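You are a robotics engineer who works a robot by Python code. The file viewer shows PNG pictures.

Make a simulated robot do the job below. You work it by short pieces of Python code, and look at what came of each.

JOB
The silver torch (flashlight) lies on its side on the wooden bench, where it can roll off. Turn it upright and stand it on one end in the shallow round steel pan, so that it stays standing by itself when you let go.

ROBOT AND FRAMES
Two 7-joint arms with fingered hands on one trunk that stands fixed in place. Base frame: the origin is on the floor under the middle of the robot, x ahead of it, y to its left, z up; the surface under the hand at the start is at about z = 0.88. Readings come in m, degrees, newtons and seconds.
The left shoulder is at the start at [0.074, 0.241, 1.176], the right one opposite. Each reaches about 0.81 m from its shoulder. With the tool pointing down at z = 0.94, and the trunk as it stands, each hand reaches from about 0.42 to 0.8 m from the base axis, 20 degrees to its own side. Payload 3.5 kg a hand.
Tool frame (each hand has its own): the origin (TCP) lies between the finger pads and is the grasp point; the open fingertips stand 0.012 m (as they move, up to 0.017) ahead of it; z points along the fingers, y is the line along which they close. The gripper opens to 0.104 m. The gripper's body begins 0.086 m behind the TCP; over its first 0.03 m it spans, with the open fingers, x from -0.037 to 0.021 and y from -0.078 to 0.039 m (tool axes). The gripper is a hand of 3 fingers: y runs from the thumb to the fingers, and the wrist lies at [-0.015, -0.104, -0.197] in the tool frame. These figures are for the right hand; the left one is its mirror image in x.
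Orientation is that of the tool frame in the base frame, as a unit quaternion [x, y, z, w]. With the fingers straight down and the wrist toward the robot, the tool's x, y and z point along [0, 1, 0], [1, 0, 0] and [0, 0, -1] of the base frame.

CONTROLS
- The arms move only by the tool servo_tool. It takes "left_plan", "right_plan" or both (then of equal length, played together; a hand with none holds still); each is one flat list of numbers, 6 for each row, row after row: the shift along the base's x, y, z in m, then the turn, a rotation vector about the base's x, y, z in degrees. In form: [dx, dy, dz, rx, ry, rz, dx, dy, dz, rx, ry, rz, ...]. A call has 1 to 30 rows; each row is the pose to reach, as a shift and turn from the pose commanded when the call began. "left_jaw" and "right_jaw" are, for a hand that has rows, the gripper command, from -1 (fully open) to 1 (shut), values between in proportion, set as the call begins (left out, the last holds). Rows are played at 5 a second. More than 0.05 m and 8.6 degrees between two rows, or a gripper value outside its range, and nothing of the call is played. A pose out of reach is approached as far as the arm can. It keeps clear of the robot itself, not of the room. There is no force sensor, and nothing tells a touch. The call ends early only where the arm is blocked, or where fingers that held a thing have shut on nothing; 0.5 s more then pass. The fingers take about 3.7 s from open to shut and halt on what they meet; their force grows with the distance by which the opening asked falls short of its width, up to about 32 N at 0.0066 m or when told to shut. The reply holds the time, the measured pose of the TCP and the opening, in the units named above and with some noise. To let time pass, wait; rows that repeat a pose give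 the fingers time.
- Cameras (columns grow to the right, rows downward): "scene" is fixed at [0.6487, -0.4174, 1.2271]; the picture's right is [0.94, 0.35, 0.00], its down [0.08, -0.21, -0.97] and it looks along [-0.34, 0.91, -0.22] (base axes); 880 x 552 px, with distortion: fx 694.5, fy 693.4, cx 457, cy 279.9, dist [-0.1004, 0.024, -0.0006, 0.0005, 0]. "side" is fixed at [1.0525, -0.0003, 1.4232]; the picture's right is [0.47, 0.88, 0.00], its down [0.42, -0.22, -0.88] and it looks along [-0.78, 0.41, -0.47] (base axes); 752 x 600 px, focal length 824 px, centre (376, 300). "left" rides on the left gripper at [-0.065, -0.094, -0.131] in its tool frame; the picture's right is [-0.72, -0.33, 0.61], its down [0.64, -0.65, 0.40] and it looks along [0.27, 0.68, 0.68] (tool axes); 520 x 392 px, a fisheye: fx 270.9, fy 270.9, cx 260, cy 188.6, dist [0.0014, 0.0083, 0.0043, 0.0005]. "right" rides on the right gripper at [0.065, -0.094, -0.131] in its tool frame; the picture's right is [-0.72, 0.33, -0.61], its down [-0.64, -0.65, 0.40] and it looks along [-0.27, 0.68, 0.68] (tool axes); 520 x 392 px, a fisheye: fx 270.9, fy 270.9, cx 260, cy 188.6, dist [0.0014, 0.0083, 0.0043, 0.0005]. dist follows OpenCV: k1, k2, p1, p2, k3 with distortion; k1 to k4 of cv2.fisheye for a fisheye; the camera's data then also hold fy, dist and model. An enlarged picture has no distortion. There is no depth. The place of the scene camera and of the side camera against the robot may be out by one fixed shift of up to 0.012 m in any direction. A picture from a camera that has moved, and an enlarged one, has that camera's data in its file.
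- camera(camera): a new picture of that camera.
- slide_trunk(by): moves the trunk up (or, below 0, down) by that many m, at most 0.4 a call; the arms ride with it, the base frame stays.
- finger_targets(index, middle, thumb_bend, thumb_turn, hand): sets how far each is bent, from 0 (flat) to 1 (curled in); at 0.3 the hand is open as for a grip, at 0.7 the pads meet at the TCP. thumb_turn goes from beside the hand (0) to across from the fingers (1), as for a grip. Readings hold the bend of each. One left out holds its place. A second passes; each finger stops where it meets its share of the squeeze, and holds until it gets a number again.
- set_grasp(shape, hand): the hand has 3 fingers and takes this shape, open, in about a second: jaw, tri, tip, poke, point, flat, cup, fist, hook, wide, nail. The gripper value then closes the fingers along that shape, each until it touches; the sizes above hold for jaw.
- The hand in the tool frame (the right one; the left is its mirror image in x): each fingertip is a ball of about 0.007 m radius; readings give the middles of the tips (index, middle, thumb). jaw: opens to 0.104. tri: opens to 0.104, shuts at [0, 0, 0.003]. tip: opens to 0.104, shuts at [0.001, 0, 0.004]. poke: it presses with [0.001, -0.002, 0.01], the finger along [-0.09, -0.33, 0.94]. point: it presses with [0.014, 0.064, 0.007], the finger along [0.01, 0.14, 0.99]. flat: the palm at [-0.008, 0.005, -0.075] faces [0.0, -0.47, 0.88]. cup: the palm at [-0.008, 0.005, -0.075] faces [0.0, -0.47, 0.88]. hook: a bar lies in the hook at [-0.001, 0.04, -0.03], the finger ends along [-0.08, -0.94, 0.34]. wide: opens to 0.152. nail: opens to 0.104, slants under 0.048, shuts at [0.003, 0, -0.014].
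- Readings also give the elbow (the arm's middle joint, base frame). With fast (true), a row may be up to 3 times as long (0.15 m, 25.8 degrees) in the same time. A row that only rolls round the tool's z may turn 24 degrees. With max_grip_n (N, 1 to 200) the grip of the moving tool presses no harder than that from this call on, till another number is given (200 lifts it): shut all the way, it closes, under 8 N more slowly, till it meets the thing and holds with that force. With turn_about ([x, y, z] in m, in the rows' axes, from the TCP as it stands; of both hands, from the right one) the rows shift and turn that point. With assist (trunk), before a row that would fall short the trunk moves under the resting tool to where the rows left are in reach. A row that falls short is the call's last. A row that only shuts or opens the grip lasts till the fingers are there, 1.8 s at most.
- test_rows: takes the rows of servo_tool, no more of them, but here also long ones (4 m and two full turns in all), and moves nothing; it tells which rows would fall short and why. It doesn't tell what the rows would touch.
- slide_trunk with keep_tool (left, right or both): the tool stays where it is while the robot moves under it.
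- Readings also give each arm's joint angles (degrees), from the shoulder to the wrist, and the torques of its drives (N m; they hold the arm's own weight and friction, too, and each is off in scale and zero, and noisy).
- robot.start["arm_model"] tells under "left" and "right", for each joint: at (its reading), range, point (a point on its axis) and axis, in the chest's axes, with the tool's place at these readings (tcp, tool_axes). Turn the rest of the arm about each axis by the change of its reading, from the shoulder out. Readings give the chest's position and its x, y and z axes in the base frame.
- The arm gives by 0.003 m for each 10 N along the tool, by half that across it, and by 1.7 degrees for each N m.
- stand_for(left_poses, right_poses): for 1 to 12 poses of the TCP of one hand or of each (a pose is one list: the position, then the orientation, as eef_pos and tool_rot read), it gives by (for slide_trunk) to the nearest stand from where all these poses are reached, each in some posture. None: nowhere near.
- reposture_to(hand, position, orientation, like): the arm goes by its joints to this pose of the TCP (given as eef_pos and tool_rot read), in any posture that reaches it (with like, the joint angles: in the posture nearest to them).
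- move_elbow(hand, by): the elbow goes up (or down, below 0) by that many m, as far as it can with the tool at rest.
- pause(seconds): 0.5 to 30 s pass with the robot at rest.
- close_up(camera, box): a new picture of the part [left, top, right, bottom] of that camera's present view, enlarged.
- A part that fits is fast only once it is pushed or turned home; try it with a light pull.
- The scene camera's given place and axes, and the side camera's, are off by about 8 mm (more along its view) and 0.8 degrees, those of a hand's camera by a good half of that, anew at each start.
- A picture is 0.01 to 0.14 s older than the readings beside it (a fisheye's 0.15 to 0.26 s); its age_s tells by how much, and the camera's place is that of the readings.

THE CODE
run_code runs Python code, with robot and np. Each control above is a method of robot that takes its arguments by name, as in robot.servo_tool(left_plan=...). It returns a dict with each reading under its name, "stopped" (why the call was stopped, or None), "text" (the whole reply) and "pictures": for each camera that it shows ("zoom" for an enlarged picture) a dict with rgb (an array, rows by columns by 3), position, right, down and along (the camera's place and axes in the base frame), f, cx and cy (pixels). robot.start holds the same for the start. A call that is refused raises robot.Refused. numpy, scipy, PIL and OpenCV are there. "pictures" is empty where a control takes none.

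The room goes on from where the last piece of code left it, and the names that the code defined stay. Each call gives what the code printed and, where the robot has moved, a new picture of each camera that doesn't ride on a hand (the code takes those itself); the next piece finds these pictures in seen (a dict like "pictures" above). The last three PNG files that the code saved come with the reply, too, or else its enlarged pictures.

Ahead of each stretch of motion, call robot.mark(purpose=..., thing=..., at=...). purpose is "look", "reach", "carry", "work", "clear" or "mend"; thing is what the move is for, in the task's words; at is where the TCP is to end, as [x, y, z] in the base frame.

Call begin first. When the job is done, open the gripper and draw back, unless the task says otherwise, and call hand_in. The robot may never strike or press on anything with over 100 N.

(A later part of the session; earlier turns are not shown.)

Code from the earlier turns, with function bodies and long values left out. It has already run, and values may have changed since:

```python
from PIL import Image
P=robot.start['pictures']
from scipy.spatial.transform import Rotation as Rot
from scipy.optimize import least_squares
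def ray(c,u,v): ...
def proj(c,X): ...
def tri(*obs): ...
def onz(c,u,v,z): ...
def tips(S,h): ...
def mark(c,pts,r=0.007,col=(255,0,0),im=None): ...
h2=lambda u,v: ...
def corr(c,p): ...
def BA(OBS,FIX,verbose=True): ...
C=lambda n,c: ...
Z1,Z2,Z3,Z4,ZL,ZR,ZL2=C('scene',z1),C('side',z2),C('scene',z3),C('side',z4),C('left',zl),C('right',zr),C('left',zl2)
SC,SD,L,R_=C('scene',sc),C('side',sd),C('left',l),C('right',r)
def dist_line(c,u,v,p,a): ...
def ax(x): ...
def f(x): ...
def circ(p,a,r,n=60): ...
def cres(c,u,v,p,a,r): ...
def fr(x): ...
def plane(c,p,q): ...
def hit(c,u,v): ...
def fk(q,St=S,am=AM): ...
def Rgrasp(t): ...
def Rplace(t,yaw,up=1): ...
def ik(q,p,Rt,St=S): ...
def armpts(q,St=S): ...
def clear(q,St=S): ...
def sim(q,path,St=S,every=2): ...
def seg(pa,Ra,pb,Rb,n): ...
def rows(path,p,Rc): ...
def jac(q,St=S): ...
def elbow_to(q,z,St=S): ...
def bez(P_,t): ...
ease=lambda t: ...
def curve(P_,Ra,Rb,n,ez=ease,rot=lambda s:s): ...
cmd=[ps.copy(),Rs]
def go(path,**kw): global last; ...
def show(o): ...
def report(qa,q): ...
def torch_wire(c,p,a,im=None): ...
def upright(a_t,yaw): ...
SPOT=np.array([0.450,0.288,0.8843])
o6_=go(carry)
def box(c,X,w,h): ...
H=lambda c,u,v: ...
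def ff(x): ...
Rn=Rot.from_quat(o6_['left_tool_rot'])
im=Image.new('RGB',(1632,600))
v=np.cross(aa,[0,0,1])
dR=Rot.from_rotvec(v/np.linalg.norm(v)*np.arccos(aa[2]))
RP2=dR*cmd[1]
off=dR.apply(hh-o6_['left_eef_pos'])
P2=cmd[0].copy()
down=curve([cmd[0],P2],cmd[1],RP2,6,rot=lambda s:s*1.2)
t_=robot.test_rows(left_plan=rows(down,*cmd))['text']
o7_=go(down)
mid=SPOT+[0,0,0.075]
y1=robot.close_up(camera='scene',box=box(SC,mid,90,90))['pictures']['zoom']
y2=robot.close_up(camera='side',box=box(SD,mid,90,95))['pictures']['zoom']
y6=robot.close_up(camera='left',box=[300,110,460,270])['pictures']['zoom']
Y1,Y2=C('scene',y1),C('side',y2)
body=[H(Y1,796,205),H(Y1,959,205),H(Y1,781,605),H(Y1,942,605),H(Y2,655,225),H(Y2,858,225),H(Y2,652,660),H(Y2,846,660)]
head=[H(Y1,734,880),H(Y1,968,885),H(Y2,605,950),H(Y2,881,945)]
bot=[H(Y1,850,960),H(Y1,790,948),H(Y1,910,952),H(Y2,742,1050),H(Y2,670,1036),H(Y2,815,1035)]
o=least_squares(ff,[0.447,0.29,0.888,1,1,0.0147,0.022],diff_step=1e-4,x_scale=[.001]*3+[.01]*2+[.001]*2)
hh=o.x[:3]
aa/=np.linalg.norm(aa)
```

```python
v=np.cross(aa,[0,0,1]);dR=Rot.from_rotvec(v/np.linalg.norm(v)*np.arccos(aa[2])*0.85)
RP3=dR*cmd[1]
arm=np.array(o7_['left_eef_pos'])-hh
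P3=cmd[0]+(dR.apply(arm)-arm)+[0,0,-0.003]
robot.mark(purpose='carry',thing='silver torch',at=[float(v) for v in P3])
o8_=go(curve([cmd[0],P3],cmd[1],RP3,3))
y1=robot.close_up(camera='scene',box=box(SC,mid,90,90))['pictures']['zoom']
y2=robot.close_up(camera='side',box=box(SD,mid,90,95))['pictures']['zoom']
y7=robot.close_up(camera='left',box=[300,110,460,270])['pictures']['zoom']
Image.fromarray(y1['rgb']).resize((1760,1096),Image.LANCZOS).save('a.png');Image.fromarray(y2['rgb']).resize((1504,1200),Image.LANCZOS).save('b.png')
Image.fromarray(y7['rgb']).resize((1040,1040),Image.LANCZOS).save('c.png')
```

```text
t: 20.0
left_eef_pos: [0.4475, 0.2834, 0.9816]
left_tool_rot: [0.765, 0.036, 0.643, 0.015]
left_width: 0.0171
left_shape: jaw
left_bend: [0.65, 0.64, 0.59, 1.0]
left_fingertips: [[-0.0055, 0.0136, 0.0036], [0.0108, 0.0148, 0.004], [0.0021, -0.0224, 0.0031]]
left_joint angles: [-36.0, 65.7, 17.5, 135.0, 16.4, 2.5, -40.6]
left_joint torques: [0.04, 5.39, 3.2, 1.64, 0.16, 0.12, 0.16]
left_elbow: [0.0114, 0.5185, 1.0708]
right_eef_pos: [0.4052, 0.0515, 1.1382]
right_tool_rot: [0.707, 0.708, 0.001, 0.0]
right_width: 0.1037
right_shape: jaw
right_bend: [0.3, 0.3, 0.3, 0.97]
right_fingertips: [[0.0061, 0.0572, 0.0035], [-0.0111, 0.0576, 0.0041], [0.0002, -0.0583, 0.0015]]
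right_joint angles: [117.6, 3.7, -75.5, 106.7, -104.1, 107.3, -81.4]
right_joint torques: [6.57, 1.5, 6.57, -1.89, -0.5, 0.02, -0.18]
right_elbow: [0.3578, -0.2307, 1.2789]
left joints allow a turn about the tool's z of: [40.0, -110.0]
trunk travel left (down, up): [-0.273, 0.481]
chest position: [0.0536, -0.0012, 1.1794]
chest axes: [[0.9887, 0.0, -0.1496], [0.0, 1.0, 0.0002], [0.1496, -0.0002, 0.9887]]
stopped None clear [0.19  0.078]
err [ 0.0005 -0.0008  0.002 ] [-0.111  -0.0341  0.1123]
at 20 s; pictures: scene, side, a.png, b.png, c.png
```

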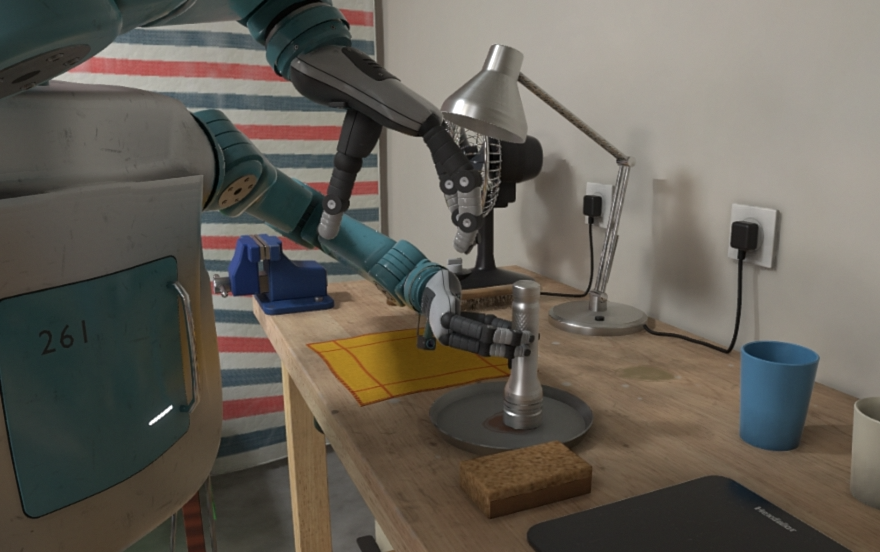

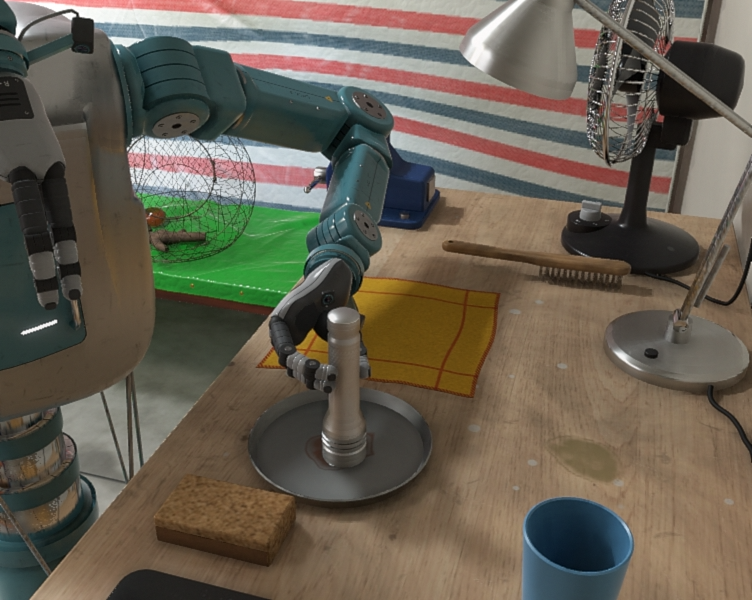

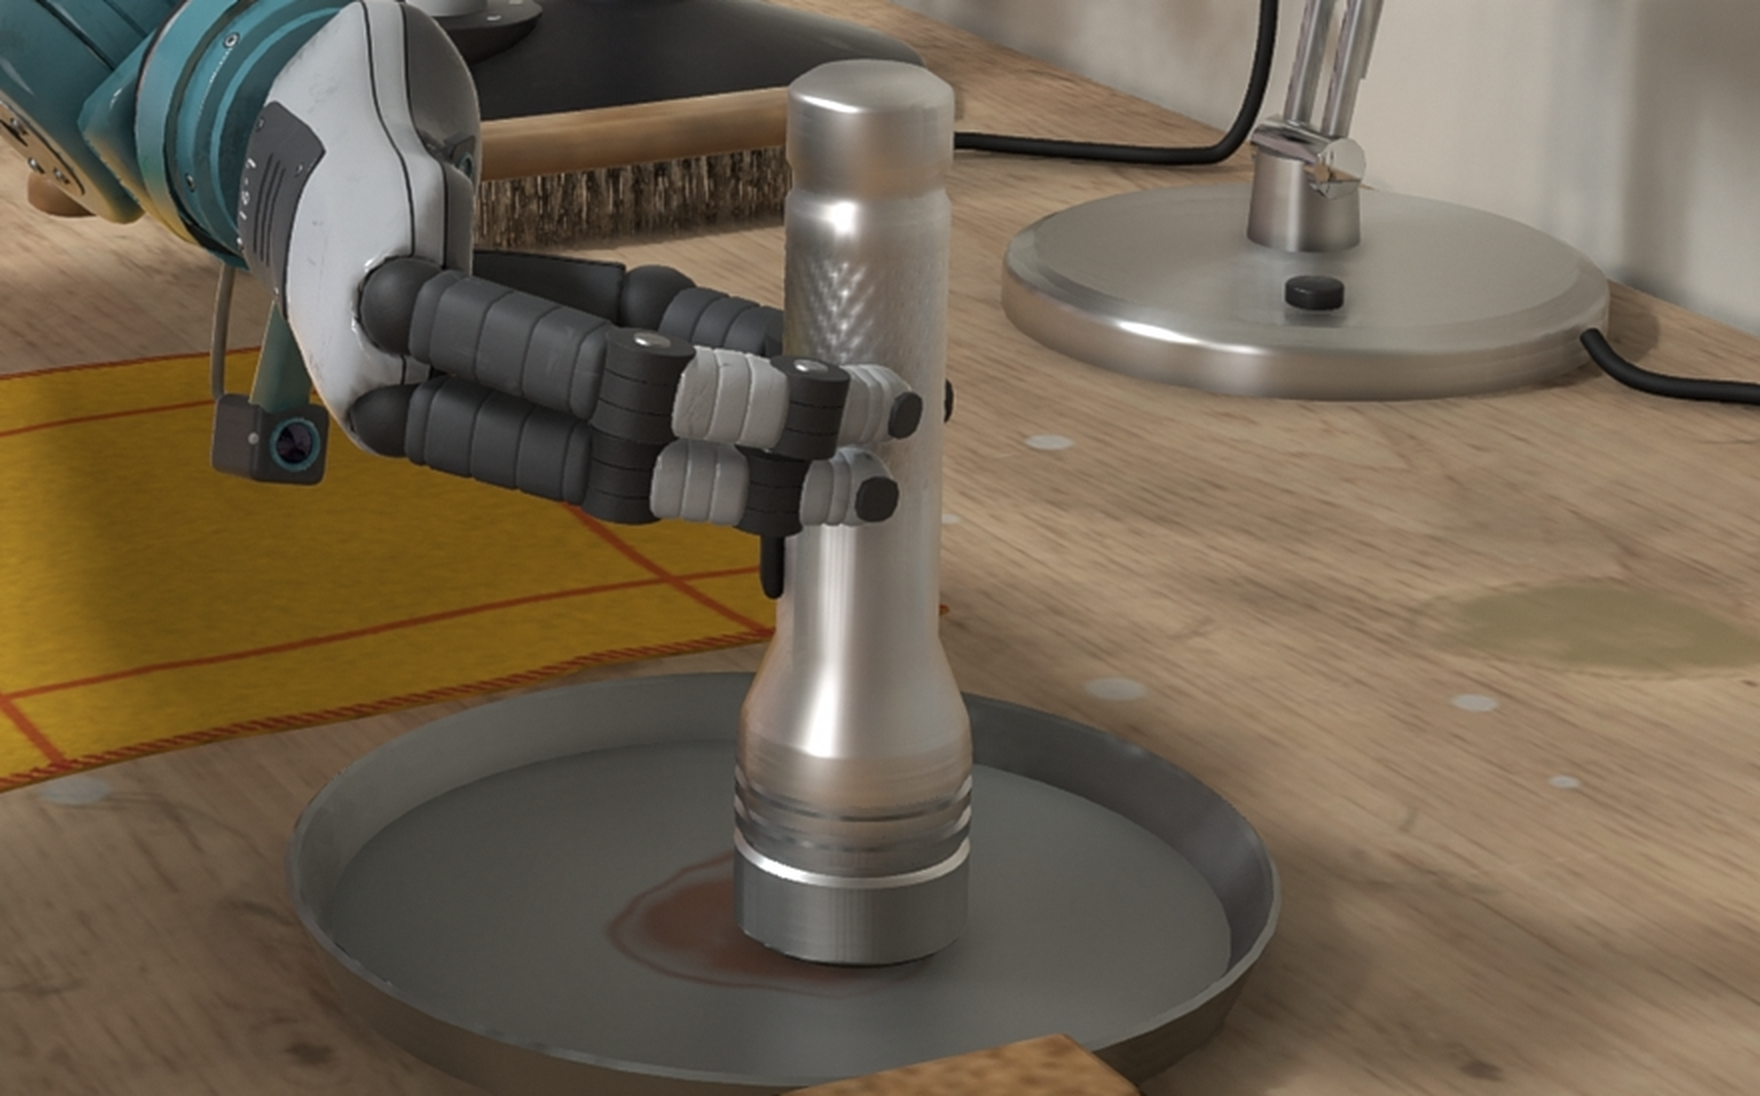

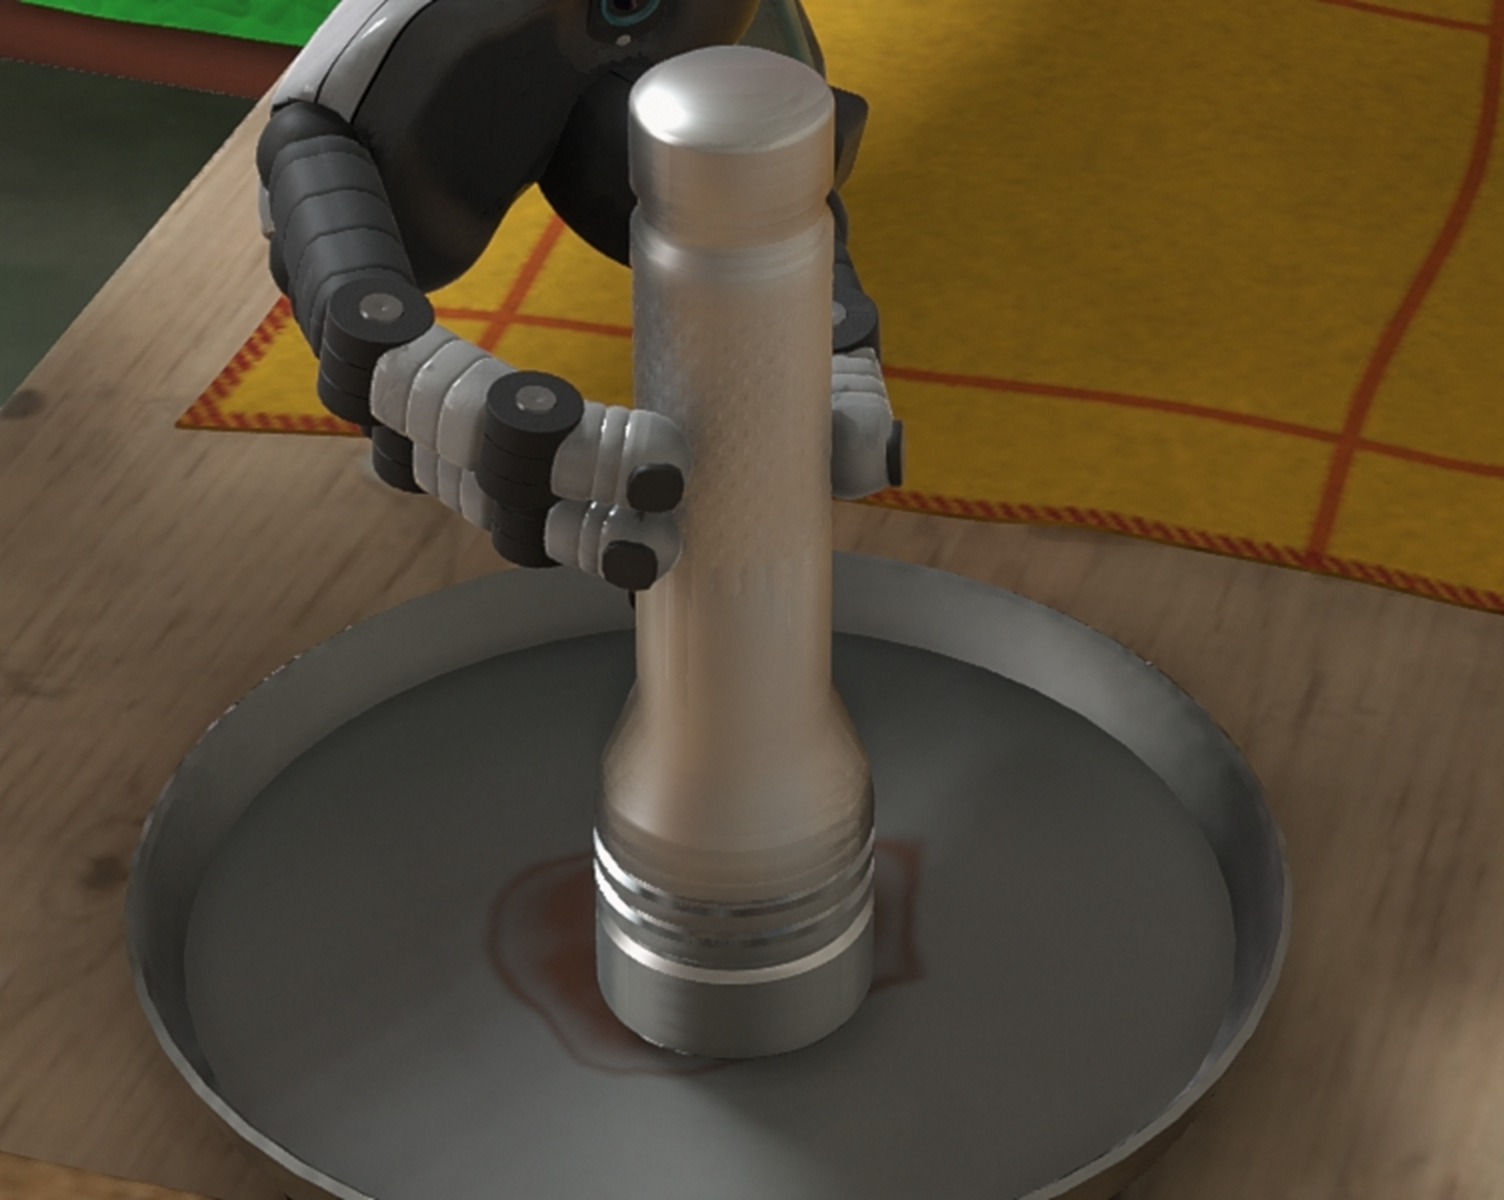

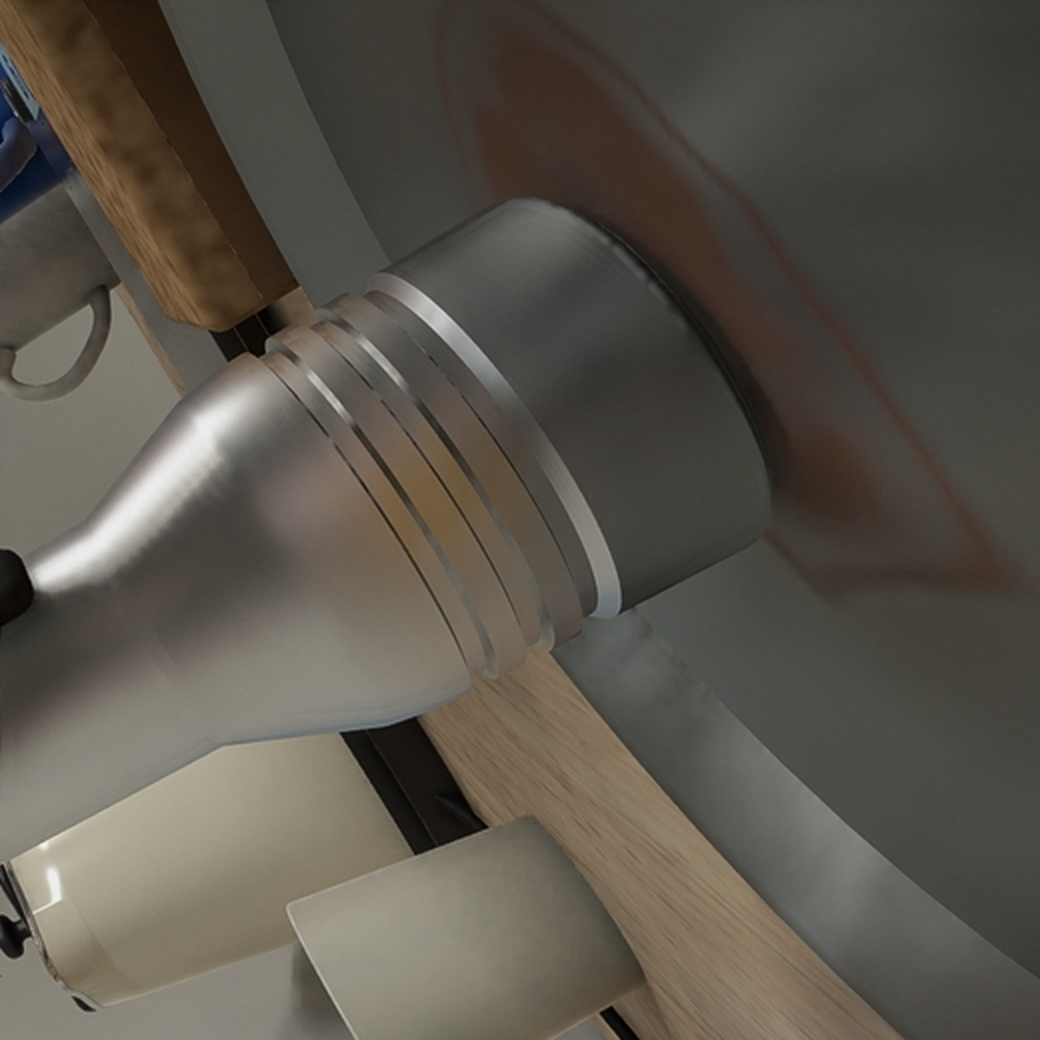

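```python
END=P3+[-0.07,0.09,0.04]
robot.mark(purpose='clear',thing='silver torch',at=[float(v) for v in END])
o9_=go([(P3,RP3)],left_jaw=-0.5)
ret=curve([P3,P3+[-0.06,-0.003,0.006],P3+[-0.07,0.01,0.012],END],RP3,RP3,10)
sim(np.array(o9_['left_joint angles']),ret)
print(robot.test_rows(left_plan=rows(ret,*cmd))['text'])
T0=np.array([0.446,0.285])
print([round(float(np.linalg.norm((p+R__.apply(o9_['left_fingertips']))[:,:2]-T0,axis=1).min()-0.023),3) for p,R__ in ret])
y2=robot.close_up(camera='side',box=box(SD,mid,90,95))['pictures']['zoom'];Image.fromarray(y2['rgb']).save('b.png')
```

```text
t: 21.5
left_eef_pos: [0.4479, 0.284, 0.9793]
left_tool_rot: [0.765, 0.036, 0.643, 0.015]
left_width: 0.0779
left_shape: jaw
left_bend: [0.4, 0.4, 0.41, 0.99]
left_fingertips: [[-0.006, 0.0457, 0.004], [0.0116, 0.045, 0.0045], [-0.0004, -0.0468, 0.0024]]
left_joint angles: [-35.7, 65.6, 17.0, 134.7, 16.3, 2.8, -40.7]
left_joint torques: [1.87, 6.11, 3.98, 2.89, 0.07, 0.66, 0.01]
left_elbow: [0.0108, 0.5176, 1.0727]
right_eef_pos: [0.4055, 0.0517, 1.1382]
right_tool_rot: [0.707, 0.708, 0.001, 0.0]
right_width: 0.1037
right_shape: jaw
right_bend: [0.3, 0.3, 0.3, 0.97]
right_fingertips: [[0.0061, 0.0572, 0.0035], [-0.0111, 0.0576, 0.0041], [0.0002, -0.0583, 0.0015]]
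right_joint angles: [117.6, 3.7, -75.5, 106.7, -104.1, 107.4, -81.4]
right_joint torques: [6.43, 1.43, 6.47, -1.79, -0.5, 0.05, -0.16]
right_elbow: [0.3578, -0.2307, 1.2789]
left joints allow a turn about the tool's z of: [40.0, -110.0]
trunk travel left (down, up): [-0.273, 0.481]
chest position: [0.0539, -0.001, 1.1793]
chest axes: [[0.9887, 0.0, -0.1499], [0.0, 1.0, 0.0], [0.1499, 0.0, 0.9887]]
stopped None clear [0.191 0.077]
err [ 0.0009 -0.0002 -0.0003] [-0.111  -0.0341  0.1123]
0 [0.442 0.284 0.98 ] [-38.  65.  19. 136.  16.   3. -41.] elb [0.006 0.518 1.076] wr [0.247 0.385 1.022] [0.191 0.077]
2 [0.415 0.285 0.984] [-50.  62.  28. 140.  15.   5. -41.] elb [-0.022  0.513  1.088] wr [0.219 0.386 1.026] [0.198 0.081]
4 [0.389 0.298 0.991] [-64.  59.  40. 142.  14.  10. -40.] elb [-0.051  0.508  1.113] wr [0.194 0.399 1.033] [0.197 0.088]
6 [0.379 0.331 1.004] [-76.  57.  53. 139.  14.  19. -35.] elb [-0.067  0.506  1.146] wr [0.184 0.432 1.046] [0.177 0.101]
8 [0.377 0.368 1.017] [-84.  56.  63. 134.  13.  26. -29.] elb [-0.073  0.504  1.169] wr [0.182 0.469 1.059] [0.154 0.114]
9 [0.377 0.374 1.02 ] [-85.  56.  65. 133.  13.  28. -28.] elb [-0.074  0.504  1.172] wr [0.182 0.475 1.062] [0.15  0.117]
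every row is in reach
left fingertips at the last pose, as now bent (base frame): [[0.381, 0.328, 1.016], [0.384, 0.33, 1.033], [0.378, 0.421, 1.016]]
[0.022, 0.023, 0.027, 0.032, 0.035, 0.035, 0.036, 0.042, 0.049, 0.053]
at 22 s; pictures: scene, side, b.png
```

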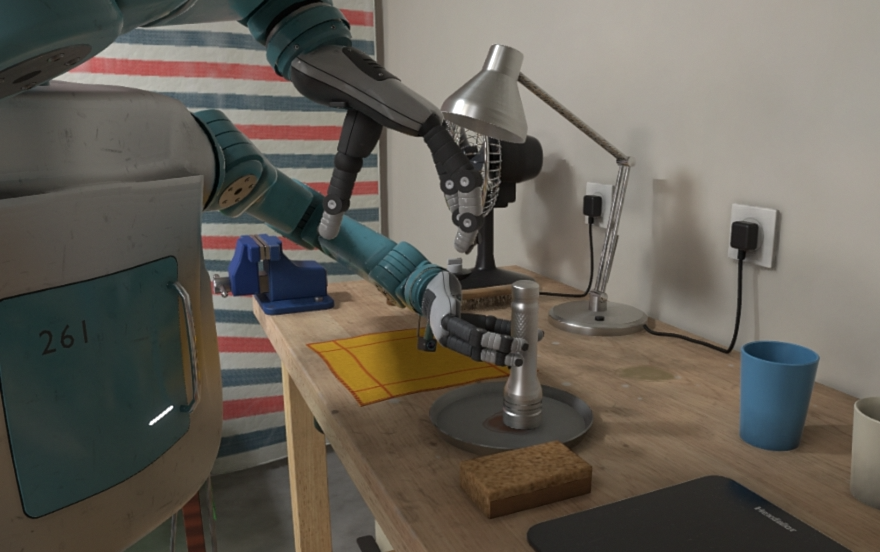

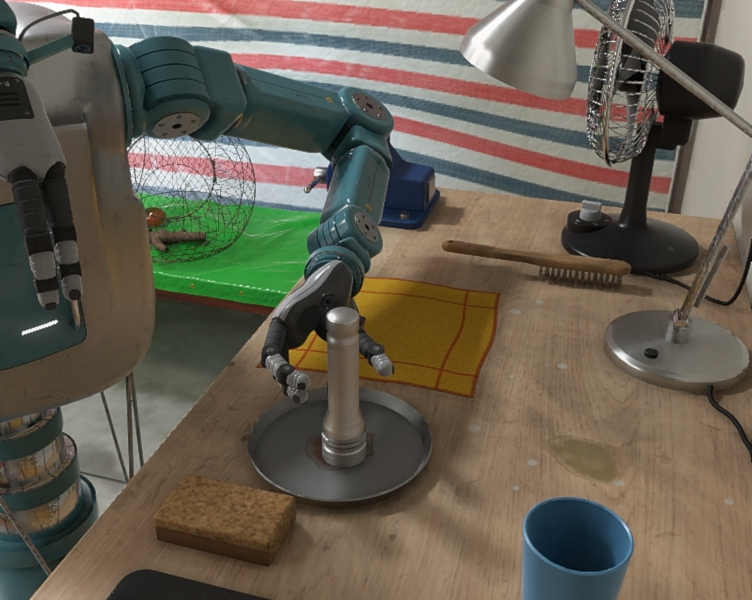

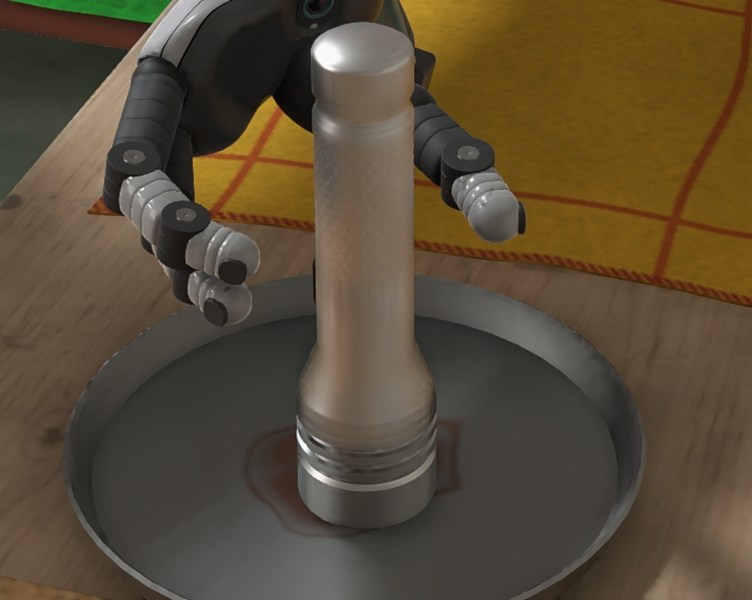

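```python
END=P3+[-0.075,0.15,0.05]
ret=curve([P3,P3+[-0.06,-0.005,0.005],P3+[-0.078,0.005,0.01],END],RP3,RP3,12)
def ikl(q,p,Rt):
    q2=ik(q,p,Rt)
    if q2[0]>-63: return q2
    q=q.copy()
    for _ in range(30):
        x,M,_p=fk(q);e=np.r_[p-x,(Rt*Rot.from_matrix(M).inv()).as_rotvec()];q[1:]+=np.clip(np.linalg.pinv(jac(q)[:6,1:])@e,-5,5)
    return q
q=np.array(o9_['left_joint angles']);ok=True
VISE=np.array([[-0.14,0.61,1.015],[-0.11,0.58,1.015],[-0.06,0.65,0.96],[-0.15,0.55,0.98],[0.12,0.61,0.93]])
for p,R__ in ret:
    q=ikl(q,p,R__);a,pp=armpts(q)
    dv=np.linalg.norm(a[:,None]-VISE,axis=2).min()-0.05
    dt=np.linalg.norm((p+R__.apply(o9_['left_fingertips']))[:,:2]-T0,axis=1).min()-0.023
    print(q.round(),pp[3].round(3),np.round([*clear(q),dv,dt],3));ok&=min(*clear(q),dv)>0.035 and dt>0.018 and q[3]<143.5
t_=robot.test_rows(left_plan=rows(ret,*cmd))['text'];print(t_,ok)
if ok and 'every row' in t_:
    robot.mark(purpose='clear',thing='silver torch',at=[float(v) for v in END])
    o10=go(ret)
    y1=robot.close_up(camera='scene',box=box(SC,mid,100,100))['pictures']['zoom'];Image.fromarray(y1['rgb']).save('a.png')
    now=[robot.camera(camera=n)['pictures'][n]['rgb'] for n in('scene','side')]
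    im=Image.new('RGB',(1632,600))
    for n,a,off in zip(('scene','side'),now,(0,880)):
        im.paste(Image.fromarray(np.clip(np.abs(a.astype(int)-P[n]['rgb'])*3,0,255).astype('uint8')),(off,0))
    im.save('b.png')
```

```text
[-38.  65.  19. 135.  16.   3. -41.] [0.008 0.518 1.076] [0.191 0.077 0.097 0.022]
[-41.  64.  22. 137.  16.   3. -41.] [-0.001  0.516  1.078] [0.194 0.078 0.091 0.023]
[-47.  63.  25. 139.  15.   4. -41.] [-0.014  0.514  1.083] [0.198 0.079 0.085 0.025]
[-52.  62.  30. 140.  15.   6. -41.] [-0.029  0.511  1.09 ] [0.2   0.081 0.08  0.03 ]
[-59.  60.  35. 141.  14.   8. -41.] [-0.043  0.509  1.102] [0.2   0.084 0.081 0.033]
[-59.  54.  38. 141. -19.  12.  -8.] [-0.068  0.494  1.093] [0.199 0.089 0.073 0.035]
[-63.  52.  44. 140. -18.  17.  -6.] [-0.081  0.489  1.102] [0.189 0.094 0.079 0.037]
[-63.  49.  49. 137. -23.  24.   2.] [-0.094  0.48   1.1  ] [0.174 0.102 0.081 0.043]
[-63.  47.  54. 133. -24.  30.   5.] [-0.099  0.476  1.1  ] [0.157 0.11  0.081 0.058]
[-63.  47.  58. 128. -22.  36.   7.] [-0.099  0.477  1.103] [0.141 0.118 0.08  0.077]
[-63.  48.  61. 124. -21.  40.   8.] [-0.097  0.479  1.104] [0.13  0.124 0.079 0.094]
[-63.  48.  62. 123. -21.  41.   8.] [-0.096  0.48   1.105] [0.125 0.127 0.079 0.101]
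every row is in reach
left fingertips at the last pose, as now bent (base frame): [[0.376, 0.388, 1.026], [0.379, 0.39, 1.043], [0.373, 0.481, 1.026]] True
t: 24.4
left_eef_pos: [0.3722, 0.4351, 1.0294]
left_tool_rot: [0.765, 0.035, 0.643, 0.016]
left_width: 0.0785
left_shape: jaw
left_bend: [0.4, 0.4, 0.4, 0.99]
left_fingertips: [[-0.006, 0.0457, 0.004], [0.0116, 0.045, 0.0045], [-0.0004, -0.0468, 0.0024]]
left_joint angles: [-59.1, 46.7, 60.8, 122.4, -25.1, 42.5, 11.9]
left_joint torques: [-1.74, 3.57, 4.38, 1.97, 0.6, -0.12, -0.02]
left_elbow: [-0.0921, 0.4778, 1.092]
right_eef_pos: [0.4054, 0.0516, 1.1383]
right_tool_rot: [0.707, 0.708, 0.001, 0.0]
right_width: 0.1037
right_shape: jaw
right_bend: [0.3, 0.3, 0.3, 0.97]
right_fingertips: [[0.0061, 0.0572, 0.0035], [-0.0111, 0.0576, 0.0041], [0.0002, -0.0583, 0.0015]]
right_joint angles: [117.6, 3.7, -75.5, 106.7, -104.1, 107.4, -81.4]
right_joint torques: [6.64, 1.41, 6.35, -1.8, -0.49, 0.03, -0.18]
right_elbow: [0.3578, -0.2307, 1.2789]
left joints allow a turn about the tool's z of: [80.0, -130.0]
trunk travel left (down, up): [-0.273, 0.481]
chest position: [0.0538, -0.001, 1.1792]
chest axes: [[0.9887, 0.0, -0.1499], [0.0, 1.0, 0.0], [0.1499, 0.0, 0.9887]]
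stopped None clear [0.125 0.127]
err [ 0.0002  0.0009 -0.0002] [-0.1251 -0.0398 -0.049 ]
at 24 s; pictures: scene, side, a.png, b.png
```

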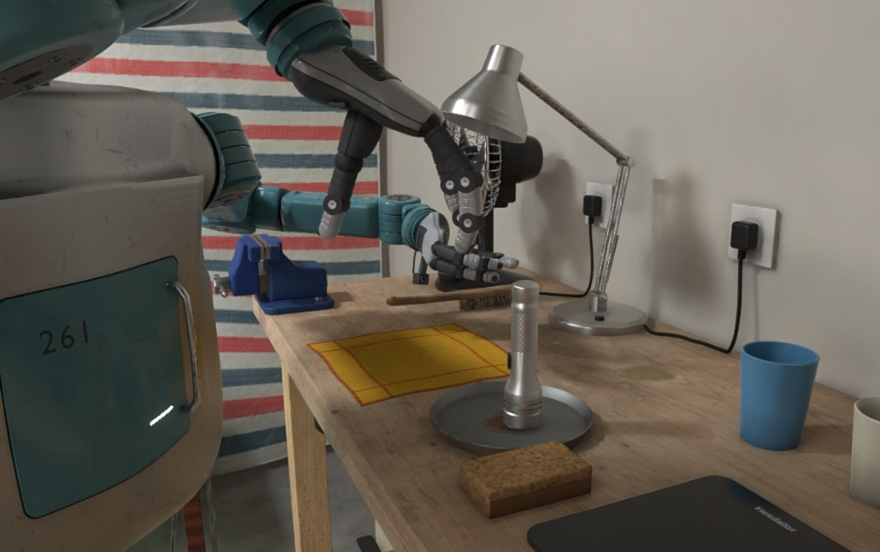

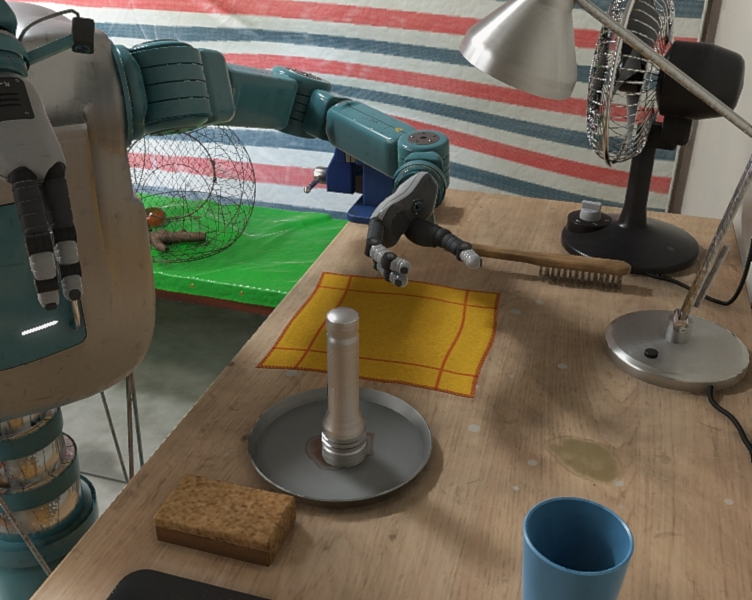

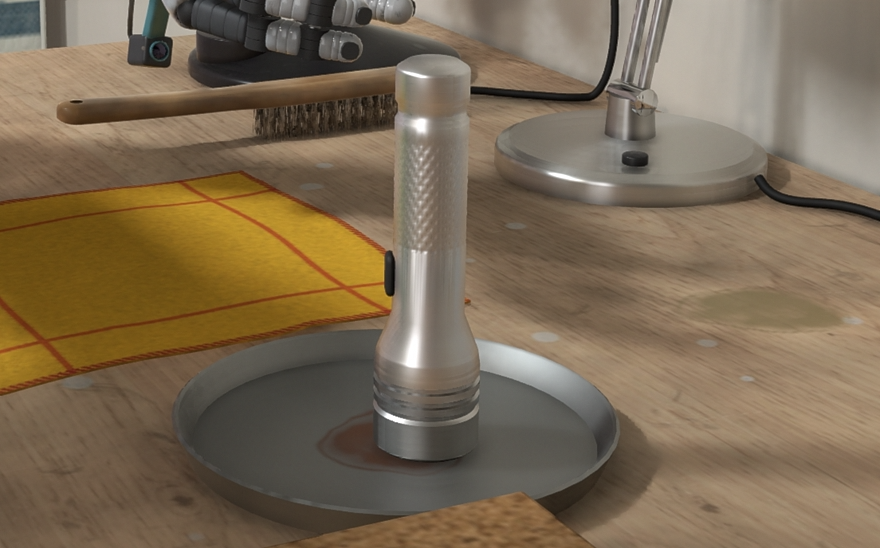

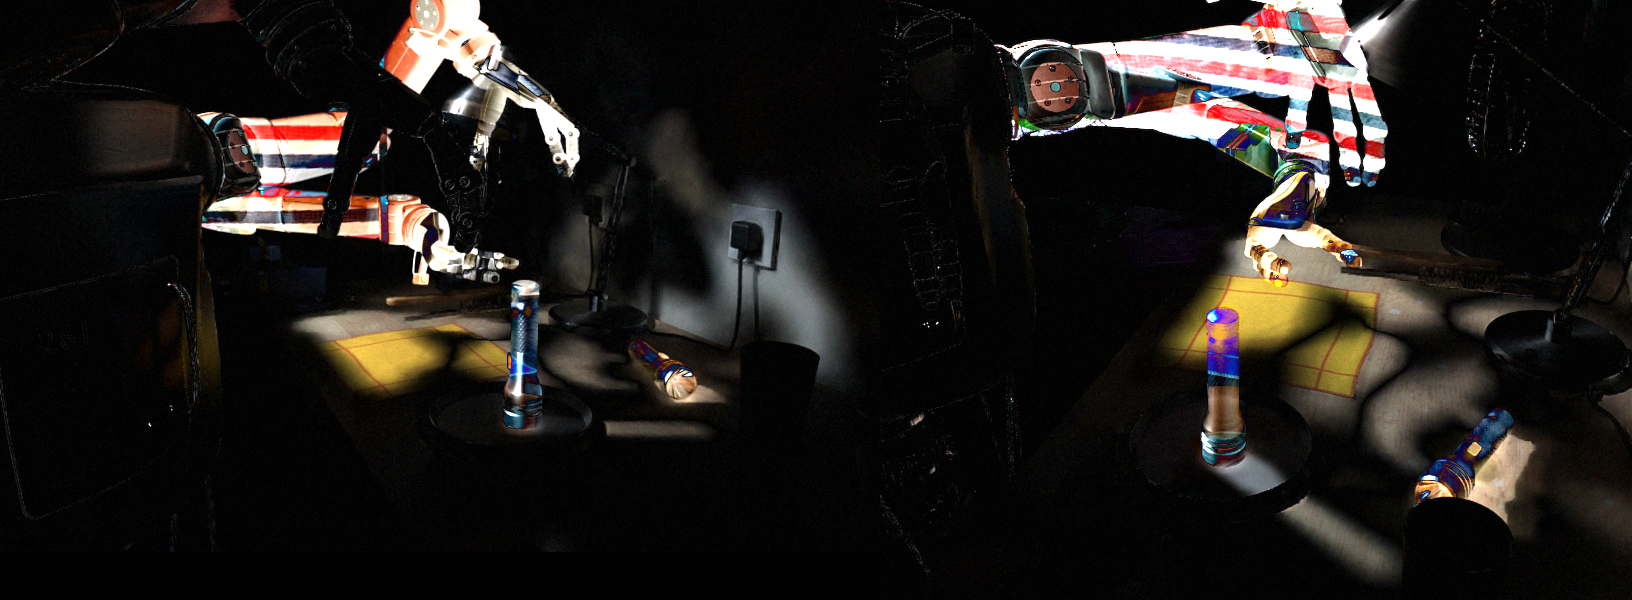

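Request:
hand_in()

```text
Handed in.
```

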